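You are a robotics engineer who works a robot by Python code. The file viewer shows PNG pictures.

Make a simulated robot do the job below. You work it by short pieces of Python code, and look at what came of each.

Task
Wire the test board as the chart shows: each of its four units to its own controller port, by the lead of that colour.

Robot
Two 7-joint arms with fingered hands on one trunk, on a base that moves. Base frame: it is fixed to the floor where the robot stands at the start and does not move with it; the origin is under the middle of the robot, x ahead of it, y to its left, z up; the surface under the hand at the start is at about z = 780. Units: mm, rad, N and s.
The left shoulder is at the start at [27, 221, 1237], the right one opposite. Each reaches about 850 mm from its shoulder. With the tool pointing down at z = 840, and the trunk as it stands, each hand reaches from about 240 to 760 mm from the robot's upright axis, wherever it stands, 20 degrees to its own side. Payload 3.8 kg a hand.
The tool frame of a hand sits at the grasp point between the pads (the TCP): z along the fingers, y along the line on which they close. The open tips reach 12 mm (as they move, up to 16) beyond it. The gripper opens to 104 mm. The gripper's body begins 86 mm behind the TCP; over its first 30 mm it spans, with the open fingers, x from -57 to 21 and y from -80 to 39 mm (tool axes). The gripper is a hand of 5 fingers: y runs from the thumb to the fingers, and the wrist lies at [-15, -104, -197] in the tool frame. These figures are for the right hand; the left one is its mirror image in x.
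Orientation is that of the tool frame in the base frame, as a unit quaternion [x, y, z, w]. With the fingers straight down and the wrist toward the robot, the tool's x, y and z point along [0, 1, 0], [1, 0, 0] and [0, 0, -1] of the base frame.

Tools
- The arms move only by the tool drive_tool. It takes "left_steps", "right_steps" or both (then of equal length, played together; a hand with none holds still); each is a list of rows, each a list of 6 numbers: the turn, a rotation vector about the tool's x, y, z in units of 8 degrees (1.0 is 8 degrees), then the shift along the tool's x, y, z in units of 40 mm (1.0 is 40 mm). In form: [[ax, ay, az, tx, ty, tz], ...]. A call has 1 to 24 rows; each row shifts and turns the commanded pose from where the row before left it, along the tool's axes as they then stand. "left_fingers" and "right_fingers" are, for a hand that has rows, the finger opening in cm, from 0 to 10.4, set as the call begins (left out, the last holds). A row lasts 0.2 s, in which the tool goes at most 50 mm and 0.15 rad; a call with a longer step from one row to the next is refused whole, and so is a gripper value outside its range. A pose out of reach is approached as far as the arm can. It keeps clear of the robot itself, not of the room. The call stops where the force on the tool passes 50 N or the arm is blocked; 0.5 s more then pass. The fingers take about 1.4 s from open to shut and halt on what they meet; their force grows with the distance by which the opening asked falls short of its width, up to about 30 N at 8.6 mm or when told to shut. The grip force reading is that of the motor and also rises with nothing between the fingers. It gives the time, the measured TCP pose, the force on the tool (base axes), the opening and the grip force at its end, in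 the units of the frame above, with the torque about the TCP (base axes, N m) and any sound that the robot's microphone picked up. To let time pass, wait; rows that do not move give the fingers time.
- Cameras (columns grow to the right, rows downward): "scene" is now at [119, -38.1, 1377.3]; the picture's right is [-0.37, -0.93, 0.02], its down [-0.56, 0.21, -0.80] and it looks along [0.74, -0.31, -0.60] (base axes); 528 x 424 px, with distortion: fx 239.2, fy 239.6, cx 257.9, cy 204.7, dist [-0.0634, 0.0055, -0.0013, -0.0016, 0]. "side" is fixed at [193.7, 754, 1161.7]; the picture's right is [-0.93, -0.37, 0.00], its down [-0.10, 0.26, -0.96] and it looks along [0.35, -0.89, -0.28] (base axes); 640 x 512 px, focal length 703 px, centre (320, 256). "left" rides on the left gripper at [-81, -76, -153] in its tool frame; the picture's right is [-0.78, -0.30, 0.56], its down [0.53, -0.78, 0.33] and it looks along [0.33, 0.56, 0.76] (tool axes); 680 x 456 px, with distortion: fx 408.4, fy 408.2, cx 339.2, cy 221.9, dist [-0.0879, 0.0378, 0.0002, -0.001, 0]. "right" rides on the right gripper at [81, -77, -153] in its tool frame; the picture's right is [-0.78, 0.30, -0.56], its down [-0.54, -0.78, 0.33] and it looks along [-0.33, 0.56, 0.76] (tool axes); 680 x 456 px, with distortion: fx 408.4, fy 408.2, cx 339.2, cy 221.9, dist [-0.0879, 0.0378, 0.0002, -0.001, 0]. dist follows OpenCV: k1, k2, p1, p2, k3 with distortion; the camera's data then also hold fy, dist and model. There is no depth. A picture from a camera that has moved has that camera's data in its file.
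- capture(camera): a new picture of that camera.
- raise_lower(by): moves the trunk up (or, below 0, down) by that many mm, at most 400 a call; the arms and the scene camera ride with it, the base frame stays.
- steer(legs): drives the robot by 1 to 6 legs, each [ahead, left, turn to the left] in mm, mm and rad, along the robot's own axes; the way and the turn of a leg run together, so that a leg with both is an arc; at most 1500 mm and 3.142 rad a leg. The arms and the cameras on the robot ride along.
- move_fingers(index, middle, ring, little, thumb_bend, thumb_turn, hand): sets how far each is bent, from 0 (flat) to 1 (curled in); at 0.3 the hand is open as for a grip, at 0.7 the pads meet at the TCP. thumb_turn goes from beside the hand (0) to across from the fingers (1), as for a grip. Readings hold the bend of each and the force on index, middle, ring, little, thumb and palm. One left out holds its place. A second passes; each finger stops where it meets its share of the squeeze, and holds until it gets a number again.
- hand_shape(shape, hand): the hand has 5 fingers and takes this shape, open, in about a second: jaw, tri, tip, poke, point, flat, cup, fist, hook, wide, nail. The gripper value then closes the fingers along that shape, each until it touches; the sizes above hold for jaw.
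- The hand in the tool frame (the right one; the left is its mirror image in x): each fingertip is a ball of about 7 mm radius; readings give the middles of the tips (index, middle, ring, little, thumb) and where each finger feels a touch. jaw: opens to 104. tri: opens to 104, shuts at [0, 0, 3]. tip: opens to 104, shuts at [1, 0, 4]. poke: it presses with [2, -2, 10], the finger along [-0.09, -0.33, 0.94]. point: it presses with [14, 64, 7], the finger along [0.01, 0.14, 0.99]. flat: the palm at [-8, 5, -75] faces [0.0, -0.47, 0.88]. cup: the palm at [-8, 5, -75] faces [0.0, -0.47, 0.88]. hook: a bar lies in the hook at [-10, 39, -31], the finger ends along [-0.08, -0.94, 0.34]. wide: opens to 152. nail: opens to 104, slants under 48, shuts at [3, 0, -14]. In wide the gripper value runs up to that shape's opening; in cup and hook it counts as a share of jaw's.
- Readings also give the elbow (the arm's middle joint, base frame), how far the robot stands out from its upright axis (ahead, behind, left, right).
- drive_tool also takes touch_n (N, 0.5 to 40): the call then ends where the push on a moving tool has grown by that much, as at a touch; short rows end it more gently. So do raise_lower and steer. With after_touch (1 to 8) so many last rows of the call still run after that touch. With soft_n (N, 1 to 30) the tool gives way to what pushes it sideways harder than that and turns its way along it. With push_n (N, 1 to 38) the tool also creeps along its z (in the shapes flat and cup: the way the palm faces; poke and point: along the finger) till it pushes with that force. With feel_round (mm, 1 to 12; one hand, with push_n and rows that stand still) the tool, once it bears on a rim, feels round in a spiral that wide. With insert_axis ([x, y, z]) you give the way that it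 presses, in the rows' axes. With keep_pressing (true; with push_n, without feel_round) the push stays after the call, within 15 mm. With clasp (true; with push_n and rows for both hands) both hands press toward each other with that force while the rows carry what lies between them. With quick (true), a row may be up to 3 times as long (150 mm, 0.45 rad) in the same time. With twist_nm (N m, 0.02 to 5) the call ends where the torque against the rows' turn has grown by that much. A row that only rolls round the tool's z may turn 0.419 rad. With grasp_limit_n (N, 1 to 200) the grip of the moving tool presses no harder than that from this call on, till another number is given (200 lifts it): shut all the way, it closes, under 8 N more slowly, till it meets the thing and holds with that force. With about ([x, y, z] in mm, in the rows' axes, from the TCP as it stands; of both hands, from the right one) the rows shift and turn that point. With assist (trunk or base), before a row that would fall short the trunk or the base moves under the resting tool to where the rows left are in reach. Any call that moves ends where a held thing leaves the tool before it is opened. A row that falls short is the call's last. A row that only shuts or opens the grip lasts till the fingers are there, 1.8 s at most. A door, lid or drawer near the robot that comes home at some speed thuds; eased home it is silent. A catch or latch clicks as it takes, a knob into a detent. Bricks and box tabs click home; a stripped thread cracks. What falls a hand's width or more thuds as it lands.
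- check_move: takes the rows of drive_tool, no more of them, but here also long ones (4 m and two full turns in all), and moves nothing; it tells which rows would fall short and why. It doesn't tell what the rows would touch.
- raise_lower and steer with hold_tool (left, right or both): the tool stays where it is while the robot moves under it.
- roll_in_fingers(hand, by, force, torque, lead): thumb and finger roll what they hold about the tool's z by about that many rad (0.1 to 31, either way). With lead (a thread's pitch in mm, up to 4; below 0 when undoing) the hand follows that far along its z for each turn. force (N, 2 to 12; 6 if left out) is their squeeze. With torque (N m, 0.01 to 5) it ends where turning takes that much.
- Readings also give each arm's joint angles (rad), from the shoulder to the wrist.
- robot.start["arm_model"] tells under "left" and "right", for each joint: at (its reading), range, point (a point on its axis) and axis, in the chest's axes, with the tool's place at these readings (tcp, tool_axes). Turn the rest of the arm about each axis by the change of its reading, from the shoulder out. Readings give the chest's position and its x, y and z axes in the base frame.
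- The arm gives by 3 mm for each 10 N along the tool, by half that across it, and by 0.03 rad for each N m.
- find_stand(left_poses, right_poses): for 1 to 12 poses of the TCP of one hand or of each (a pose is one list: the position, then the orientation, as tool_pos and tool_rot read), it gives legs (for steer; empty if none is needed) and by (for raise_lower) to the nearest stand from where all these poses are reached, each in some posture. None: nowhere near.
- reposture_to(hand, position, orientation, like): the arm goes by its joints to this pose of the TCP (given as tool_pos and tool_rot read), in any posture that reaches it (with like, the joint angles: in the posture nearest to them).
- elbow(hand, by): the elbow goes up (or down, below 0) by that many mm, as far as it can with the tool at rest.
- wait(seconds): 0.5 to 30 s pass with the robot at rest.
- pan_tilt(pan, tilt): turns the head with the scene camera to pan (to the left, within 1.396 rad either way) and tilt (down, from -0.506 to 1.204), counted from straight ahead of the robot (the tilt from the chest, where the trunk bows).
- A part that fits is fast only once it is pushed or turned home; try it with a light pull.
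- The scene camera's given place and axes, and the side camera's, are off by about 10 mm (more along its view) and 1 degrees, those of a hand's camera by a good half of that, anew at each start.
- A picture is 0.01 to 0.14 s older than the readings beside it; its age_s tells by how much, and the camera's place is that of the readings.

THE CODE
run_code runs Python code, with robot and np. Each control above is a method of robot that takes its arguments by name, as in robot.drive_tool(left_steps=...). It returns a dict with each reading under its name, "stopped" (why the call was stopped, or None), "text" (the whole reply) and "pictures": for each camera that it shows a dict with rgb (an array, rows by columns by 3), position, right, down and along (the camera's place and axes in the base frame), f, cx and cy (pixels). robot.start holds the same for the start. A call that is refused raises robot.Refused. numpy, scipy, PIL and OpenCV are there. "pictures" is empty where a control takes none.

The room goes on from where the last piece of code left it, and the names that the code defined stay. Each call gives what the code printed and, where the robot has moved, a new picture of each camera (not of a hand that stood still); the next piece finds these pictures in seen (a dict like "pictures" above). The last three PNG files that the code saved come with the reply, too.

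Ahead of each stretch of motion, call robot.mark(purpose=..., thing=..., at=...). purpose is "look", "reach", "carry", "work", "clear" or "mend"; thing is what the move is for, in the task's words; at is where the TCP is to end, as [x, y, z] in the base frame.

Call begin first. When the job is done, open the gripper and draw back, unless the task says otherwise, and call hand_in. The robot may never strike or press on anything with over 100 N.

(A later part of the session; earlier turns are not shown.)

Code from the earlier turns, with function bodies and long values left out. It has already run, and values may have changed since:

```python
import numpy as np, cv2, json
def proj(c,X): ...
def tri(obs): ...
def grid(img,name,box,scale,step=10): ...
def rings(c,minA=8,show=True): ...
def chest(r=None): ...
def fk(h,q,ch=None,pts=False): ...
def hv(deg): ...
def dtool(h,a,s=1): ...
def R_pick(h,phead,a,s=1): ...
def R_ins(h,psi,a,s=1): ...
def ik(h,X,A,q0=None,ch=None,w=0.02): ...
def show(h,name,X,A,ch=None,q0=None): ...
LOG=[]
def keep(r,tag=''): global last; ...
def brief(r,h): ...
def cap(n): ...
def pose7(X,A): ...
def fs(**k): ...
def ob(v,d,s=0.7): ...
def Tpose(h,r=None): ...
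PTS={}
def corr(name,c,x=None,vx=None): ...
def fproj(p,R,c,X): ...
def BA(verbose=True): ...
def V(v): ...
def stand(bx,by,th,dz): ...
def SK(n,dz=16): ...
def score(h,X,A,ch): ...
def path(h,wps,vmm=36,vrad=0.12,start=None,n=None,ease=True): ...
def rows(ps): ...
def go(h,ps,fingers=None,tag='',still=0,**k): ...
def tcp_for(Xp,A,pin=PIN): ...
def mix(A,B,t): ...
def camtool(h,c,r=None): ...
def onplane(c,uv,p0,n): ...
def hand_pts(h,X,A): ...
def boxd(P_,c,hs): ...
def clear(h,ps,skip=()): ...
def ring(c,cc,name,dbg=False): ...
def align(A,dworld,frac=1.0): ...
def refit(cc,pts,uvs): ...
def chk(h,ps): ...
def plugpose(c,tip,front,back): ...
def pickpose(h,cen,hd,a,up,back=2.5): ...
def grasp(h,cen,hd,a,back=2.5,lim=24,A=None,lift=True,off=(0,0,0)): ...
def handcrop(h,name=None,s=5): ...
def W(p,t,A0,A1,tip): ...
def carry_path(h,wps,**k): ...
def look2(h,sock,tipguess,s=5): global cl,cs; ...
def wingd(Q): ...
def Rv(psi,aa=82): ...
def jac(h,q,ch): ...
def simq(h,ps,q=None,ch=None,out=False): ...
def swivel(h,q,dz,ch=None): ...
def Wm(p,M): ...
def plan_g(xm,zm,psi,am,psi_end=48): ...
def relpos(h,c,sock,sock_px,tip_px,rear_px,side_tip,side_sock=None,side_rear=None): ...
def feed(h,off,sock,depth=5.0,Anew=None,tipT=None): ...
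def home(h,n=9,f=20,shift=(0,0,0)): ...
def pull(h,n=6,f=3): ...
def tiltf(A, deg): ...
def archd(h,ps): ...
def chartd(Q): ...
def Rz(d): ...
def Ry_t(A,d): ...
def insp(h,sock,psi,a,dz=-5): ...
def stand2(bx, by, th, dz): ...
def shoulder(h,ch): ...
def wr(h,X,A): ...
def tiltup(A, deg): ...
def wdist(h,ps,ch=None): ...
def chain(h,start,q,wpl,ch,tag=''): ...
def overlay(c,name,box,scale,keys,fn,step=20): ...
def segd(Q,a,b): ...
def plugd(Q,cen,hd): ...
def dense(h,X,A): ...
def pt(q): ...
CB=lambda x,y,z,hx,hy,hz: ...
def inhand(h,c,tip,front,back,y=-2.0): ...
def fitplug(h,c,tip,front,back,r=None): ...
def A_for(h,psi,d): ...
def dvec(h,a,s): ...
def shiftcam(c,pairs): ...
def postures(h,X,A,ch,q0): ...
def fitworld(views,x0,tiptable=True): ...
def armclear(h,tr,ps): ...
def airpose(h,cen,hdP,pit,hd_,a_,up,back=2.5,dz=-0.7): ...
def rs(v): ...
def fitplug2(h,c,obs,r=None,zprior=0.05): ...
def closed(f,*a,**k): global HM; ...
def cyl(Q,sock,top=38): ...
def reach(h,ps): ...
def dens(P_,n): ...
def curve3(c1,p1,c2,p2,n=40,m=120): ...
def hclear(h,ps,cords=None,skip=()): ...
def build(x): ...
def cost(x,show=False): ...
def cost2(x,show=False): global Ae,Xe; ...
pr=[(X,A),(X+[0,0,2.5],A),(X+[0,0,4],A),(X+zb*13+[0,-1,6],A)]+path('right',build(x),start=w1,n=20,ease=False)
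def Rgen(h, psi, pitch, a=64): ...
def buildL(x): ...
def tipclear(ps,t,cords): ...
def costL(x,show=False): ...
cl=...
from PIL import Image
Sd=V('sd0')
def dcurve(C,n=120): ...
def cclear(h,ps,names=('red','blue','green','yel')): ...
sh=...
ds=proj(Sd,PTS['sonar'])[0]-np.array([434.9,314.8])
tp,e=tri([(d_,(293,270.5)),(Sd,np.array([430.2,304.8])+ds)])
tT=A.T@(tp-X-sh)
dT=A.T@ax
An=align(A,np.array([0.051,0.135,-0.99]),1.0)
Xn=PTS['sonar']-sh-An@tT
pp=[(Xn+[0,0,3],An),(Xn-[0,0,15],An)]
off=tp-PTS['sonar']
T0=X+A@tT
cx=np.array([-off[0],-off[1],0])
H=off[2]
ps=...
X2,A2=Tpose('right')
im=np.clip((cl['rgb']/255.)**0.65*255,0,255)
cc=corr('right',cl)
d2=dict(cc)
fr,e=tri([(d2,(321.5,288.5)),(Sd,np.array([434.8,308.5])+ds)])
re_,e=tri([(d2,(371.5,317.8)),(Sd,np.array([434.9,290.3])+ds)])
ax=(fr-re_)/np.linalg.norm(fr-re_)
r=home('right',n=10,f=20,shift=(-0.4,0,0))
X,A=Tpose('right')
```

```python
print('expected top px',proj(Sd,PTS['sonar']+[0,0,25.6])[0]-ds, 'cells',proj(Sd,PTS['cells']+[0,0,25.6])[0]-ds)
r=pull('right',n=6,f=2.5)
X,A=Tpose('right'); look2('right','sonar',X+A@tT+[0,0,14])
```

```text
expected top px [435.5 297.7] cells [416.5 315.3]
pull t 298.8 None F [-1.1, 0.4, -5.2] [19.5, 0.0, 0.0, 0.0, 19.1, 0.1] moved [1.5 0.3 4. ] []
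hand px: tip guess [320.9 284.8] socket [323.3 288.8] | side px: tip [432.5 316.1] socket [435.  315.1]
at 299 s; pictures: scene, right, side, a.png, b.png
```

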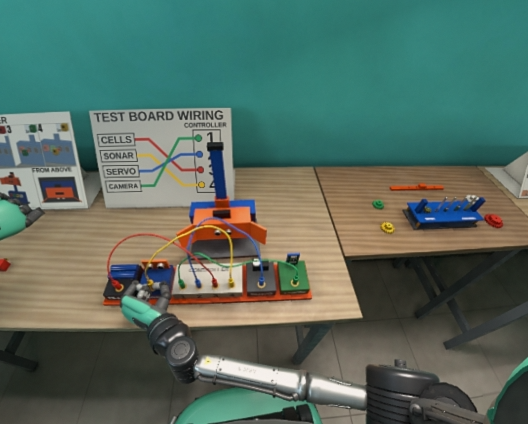

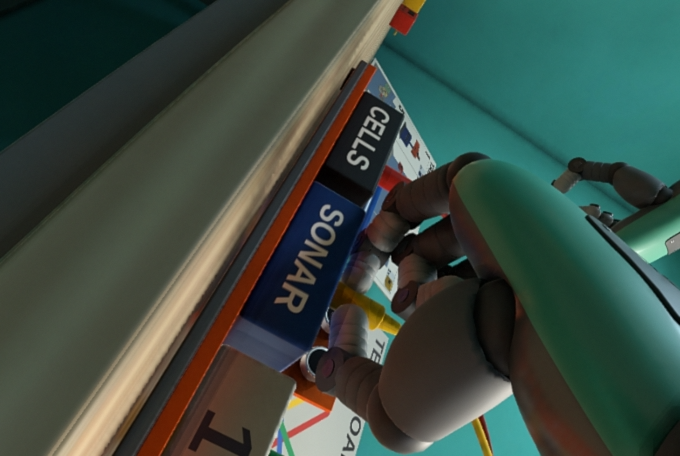

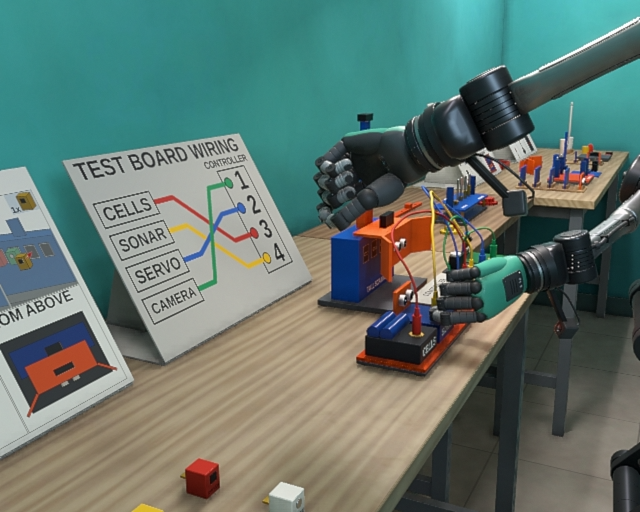

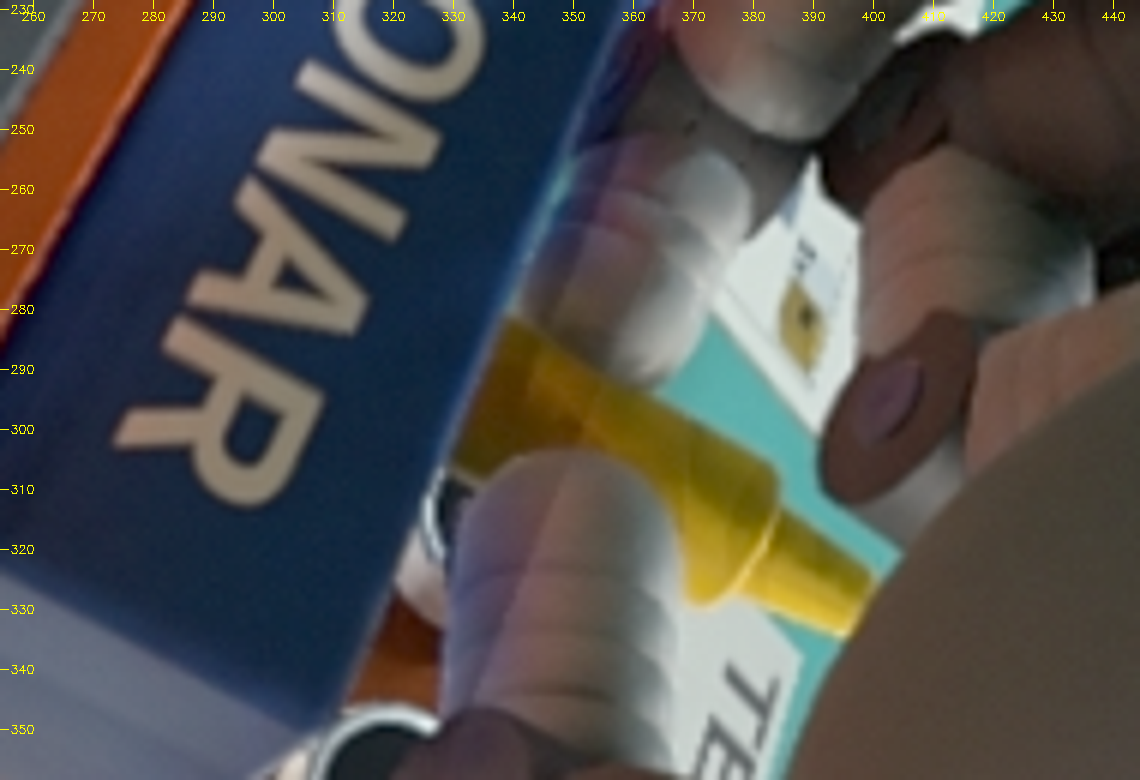

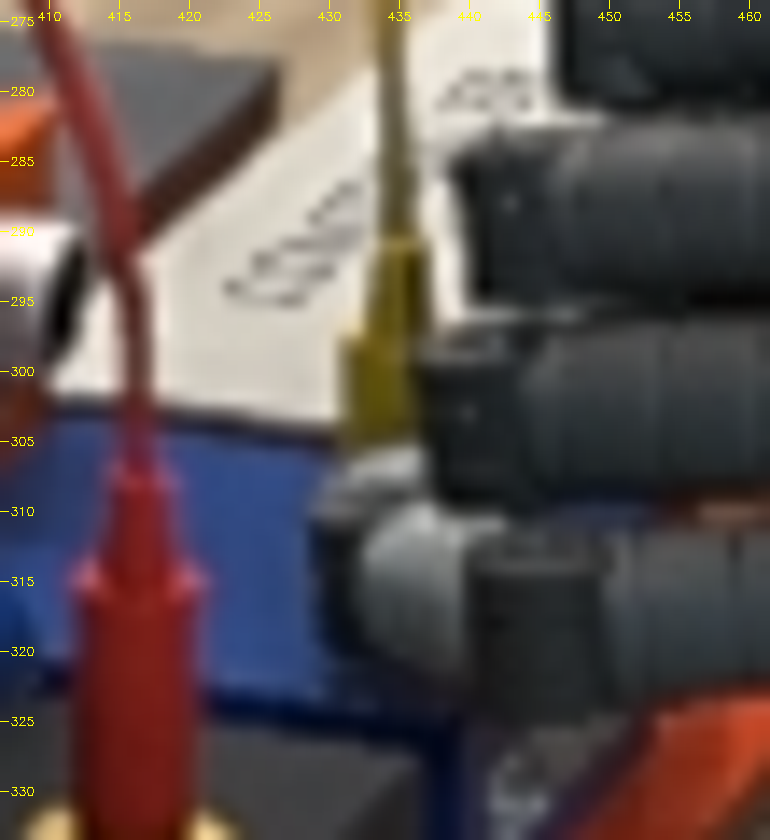

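```python
im2=np.mean([cap('side')['rgb'].astype(float) for _ in range(8)],axis=0)
grid(np.clip((im2/255.)**0.75*255,0,255),'a.png',(405,280,460,325),20,5)
for s in ('cells','sonar','p1','p2','p3','p4','servo','camera'): print(s,[(proj(Sd,PTS[s]+[0,0,z])[0]-ds).round(1).tolist() for z in (0,25.6,36.2)])
pr=[r_ for t,r_ in LOG if t=='home'][-1]['pictures']['side']['rgb'].astype(float)
for nm,I in (('pressed',pr),('pulled',im2)):
    print(nm,'width',[round(float(np.clip((I[y,428,:].mean()-I[y,429:438].mean(1))/I[y,428,:].mean(),0,1).sum()),2) for y in range(286,302)])
```

```text
cells [[415.9, 333.5], [416.5, 315.3], [416.7, 307.6]]
sonar [[434.9, 314.8], [435.5, 297.7], [435.8, 290.5]]
p1 [[449.3, 300.4], [450.0, 284.2], [450.3, 277.4]]
p2 [[456.7, 293.3], [457.4, 277.5], [457.7, 270.9]]
p3 [[463.5, 286.6], [464.2, 271.3], [464.5, 264.9]]
p4 [[470.0, 280.3], [470.7, 265.4], [471.0, 259.1]]
servo [[480.9, 269.4], [481.6, 255.2], [481.9, 249.2]]
camera [[492.3, 258.4], [493.1, 244.8], [493.4, 239.2]]
Traceback (most recent call last):
  File "code219", line 4, in <module>
    pr=[r_ for t,r_ in LOG if t=='home'][-1]['pictures']['side']['rgb'].astype(float)
       ~~~~~~~~~~~~~~~~~~~~~~~~~~~~~~~~~~~~~~~~~~~~~~~~~^^^^^^^^
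KeyError: 'side'
at 299 s; pictures: a.png
```

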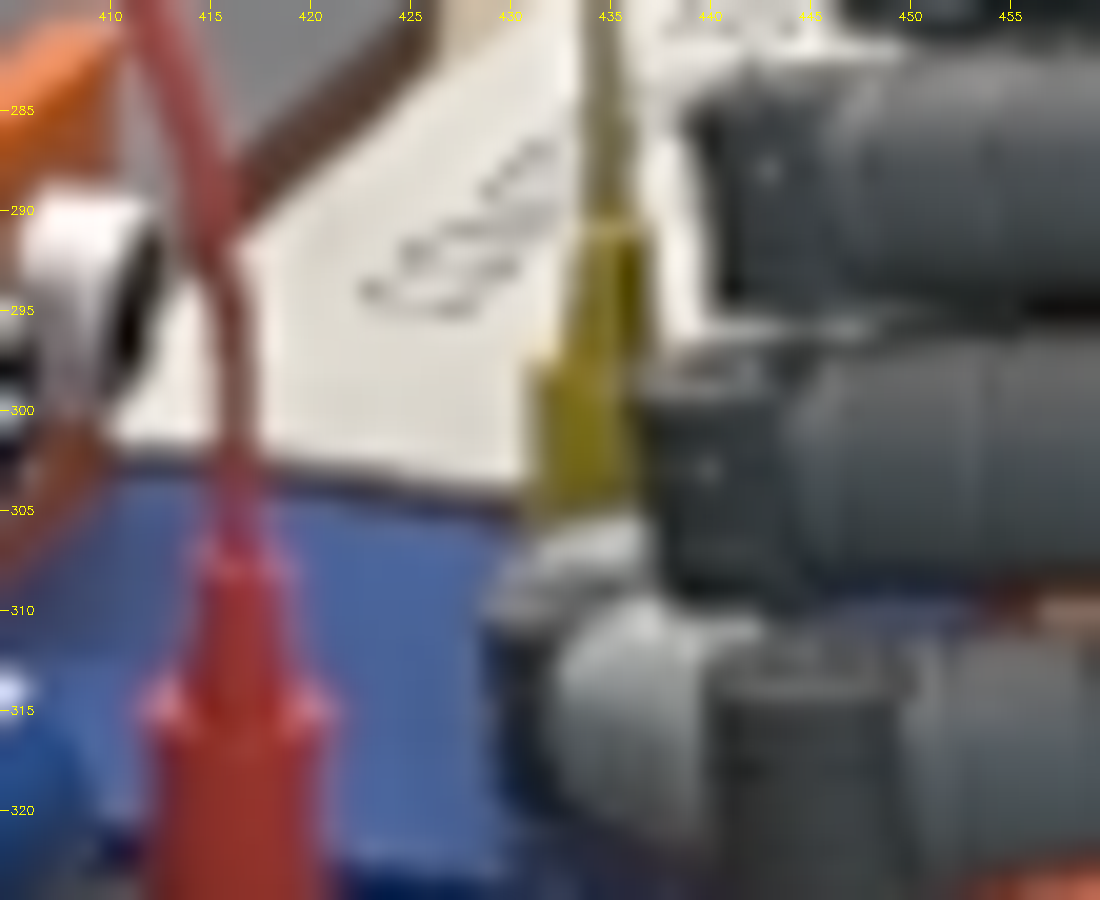

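```python
X,A=Tpose('right'); zb=A[:,2].copy(); zb[2]=0; zb/=np.linalg.norm(zb)
b1=(X-zb*12+[0,0,2],A); b2=(X-zb*34+[0,0,10],A)
ps=[(X,A)]*4+[b1,b2]+path('right',[(np.array([335,-175,875.]),A_for('right',104,dvec('right',72,3))),(np.array([290,-185,915.]),A_for('right',116,dvec('right',66,0)))],start=b2)[1:]
clear('right',ps[4:]); cclear('right',ps[5:],('red','blue','green')); print(wdist('right',ps),[wr('right',*p).round().tolist() for p in ps[4:]])
if chk('right',ps):
    robot.mark(purpose='clear',thing='yellow lead plug in the SONAR socket',at=[float(v) for v in ps[-1][0]])
    rw=rows(ps)
    r=keep(robot.drive_tool(right_steps=rw[:5],right_fingers=2.4),'release sonar'); print(r['stopped'],r['right_ft_force'],r['right_finger forces'],r['right_gripper_width'])
    if not r['stopped'] and max(r['right_finger forces'])<1:
        r=keep(robot.drive_tool(right_steps=rw[5:],right_fingers=5.0,left_steps=[[0]*6]*len(rw[5:]),left_fingers=5.0),'clear')
        print(r['stopped'],Tpose('right')[0],r['right_ft_force'],r['right_finger forces'],r['right_gripper_width'],r['left_gripper_width'],[l for l in r['text'].split('\n') if 'heard' in l or 'stops' in l])
im2=np.mean([cap('side')['rgb'].astype(float) for _ in range(8)],axis=0)
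g=grid(np.clip((im2/255.)**0.75*255,0,255),None,(400,225,505,345),9,10)
for s in ('cells','sonar','p1','p2','p3','p4','servo','camera'):
    u=proj(Sd,PTS[s]+[0,0,25.6])[0]-ds; cv2.drawMarker(g,(int((u[0]-400+0.5)*9),int((u[1]-225+0.5)*9)),(255,0,255),cv2.MARKER_CROSS,14,1)
Image.fromarray(g).save('a.png')
ims=np.mean([cap('scene')['rgb'].astype(float) for _ in range(6)],axis=0); grid(ims,'b.png',(85,100,330,320),5,20)
```

```text
{'board': (6, 0, 1), 'grP1': (16, 0, 5)}
cords {'red': (60, 0, 1), 'blue': (64, 0, 5), 'green': (38, 0, 5)}
(354, 495) [[207.0, -274.0, 899.0], [185.0, -274.0, 907.0], [184.0, -283.0, 916.0], [183.0, -300.0, 935.0], [182.0, -315.0, 954.0], [181.0, -331.0, 976.0], [180.0, -347.0, 998.0], [179.0, -355.0, 1009.0]]
11 rows: every row is in reach
None [1.0, 0.4, -0.4] [0.0, 0.1, 0.0, 0.1, 0.0, 0.1] 24.8
None [ 287.8 -185.3  915.9] [0.8, -0.2, -0.6] [0.0, 0.0, 0.1, 0.0, 0.0, 0.0] 49.9 49.8 ['stops so far: 3']
at 303 s; pictures: scene, right, left, side, a.png, b.png
```

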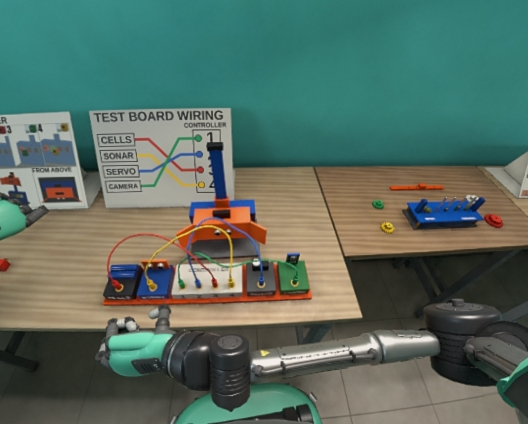

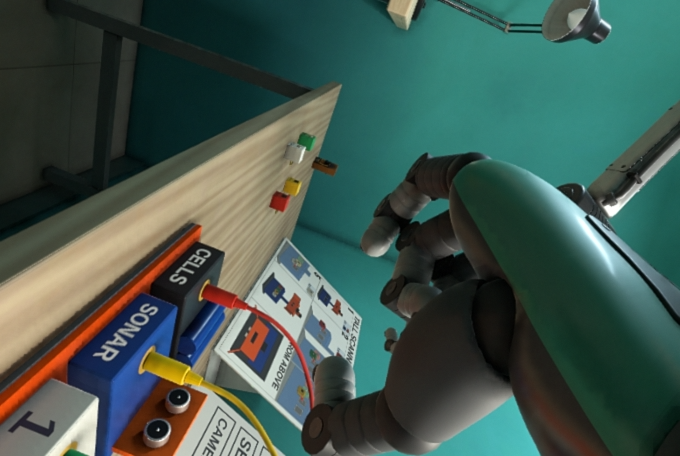

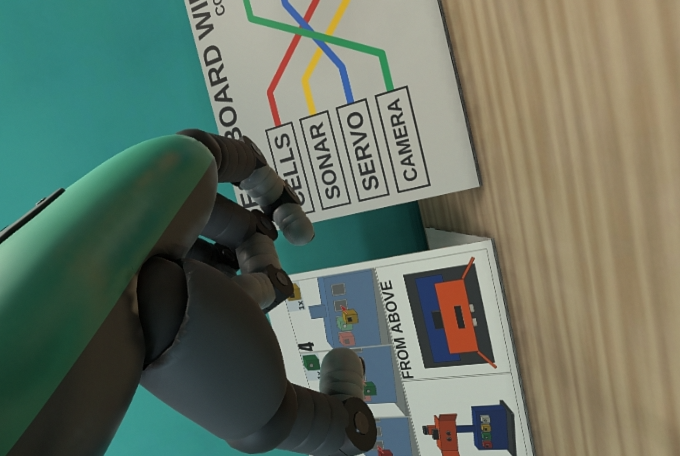

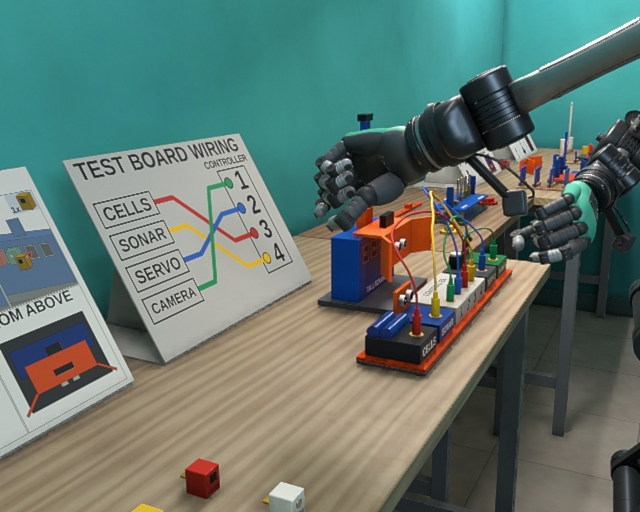

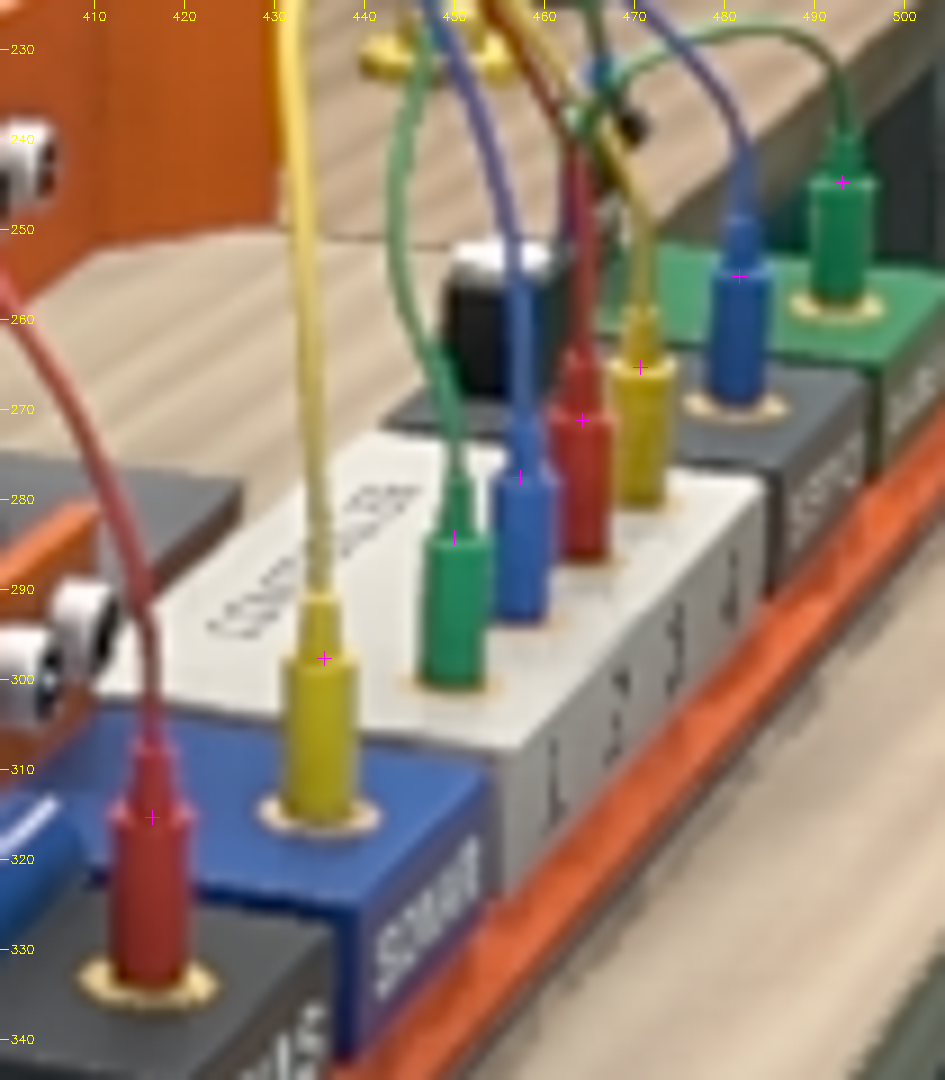

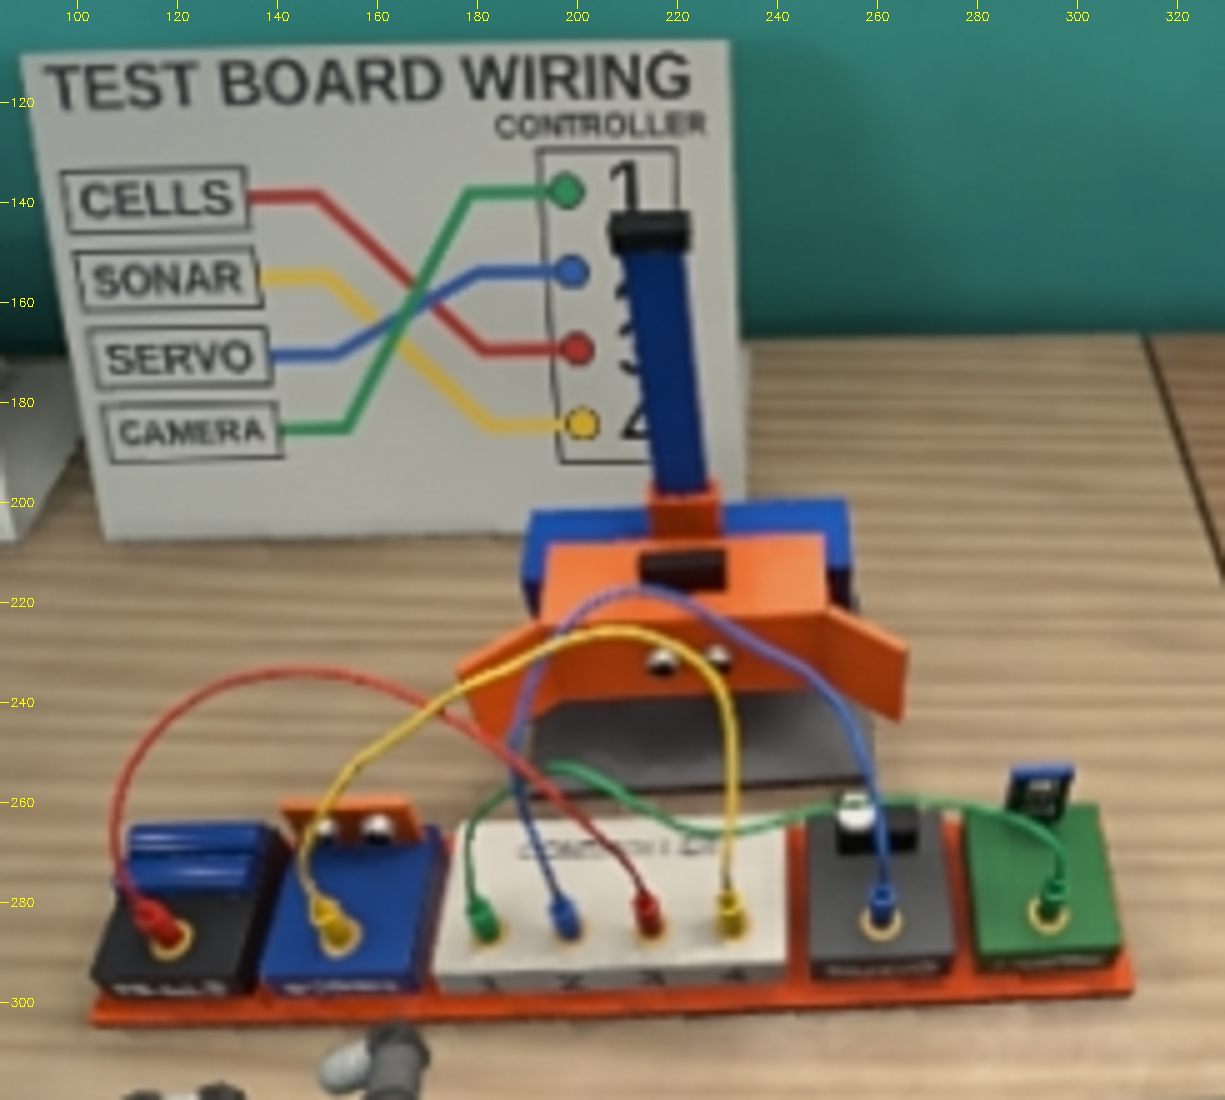

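```python
s0=robot.start['pictures']['side']['rgb']; s1=cap('side')['rgb']
Image.fromarray(np.hstack([s0,s1])).save('a.png')
b=(0.5*s0.astype(float)+0.5*s1.astype(float))
Image.fromarray(b.astype(np.uint8)).resize((1280,1024),Image.BICUBIC).save('b.png')
print(sorted({l for t,r_ in LOG for l in r_['text'].split('\n') if 'heard' in l}),[(t,r_['time_s']) for t,r_ in LOG if 'heard' in r_['text']])
```

```text
['heard: snap'] [('home', 33.4), ('home', 109.9), ('home', 151.3), ('home', 188.1), ('home', 226.7), ('home', 248.7), ('home', 271.3), ('home', 297.3)]
at 303 s; pictures: a.png, b.png
```

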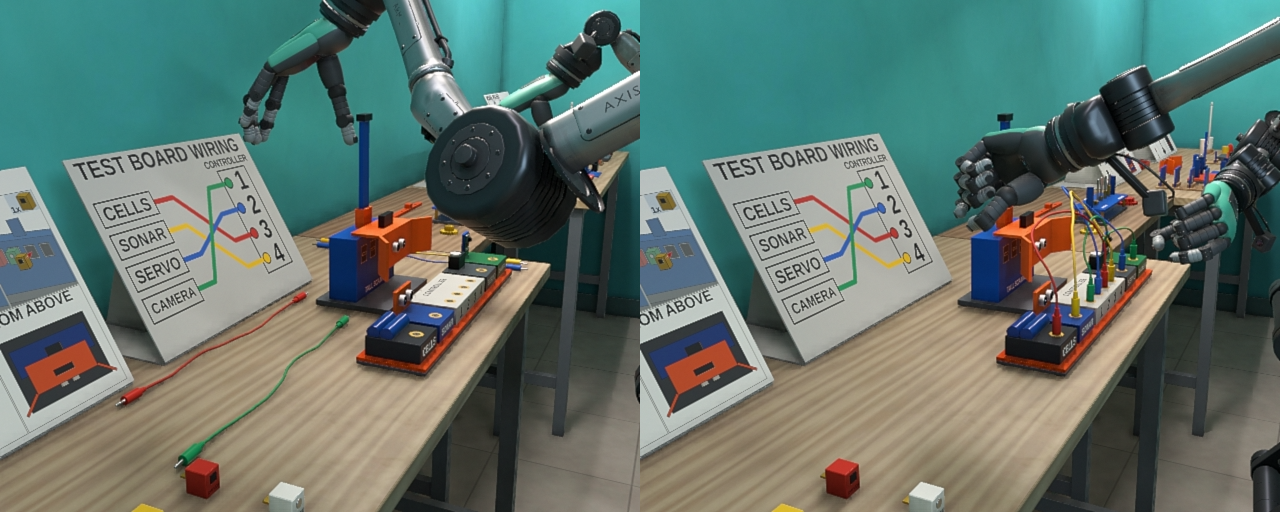

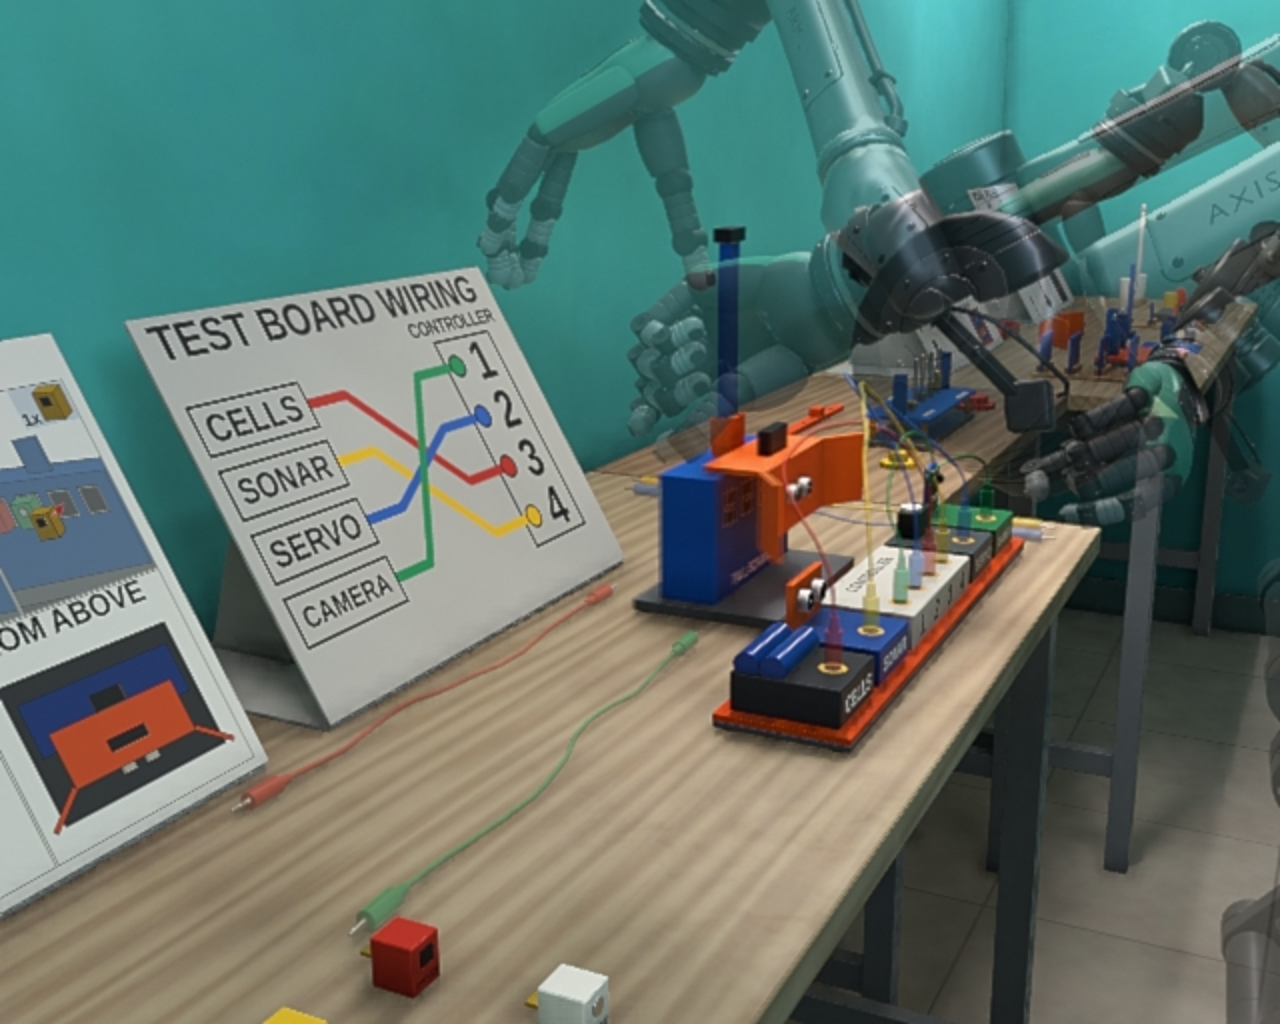

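Request:
hand_in()

```text
Handed in.
```

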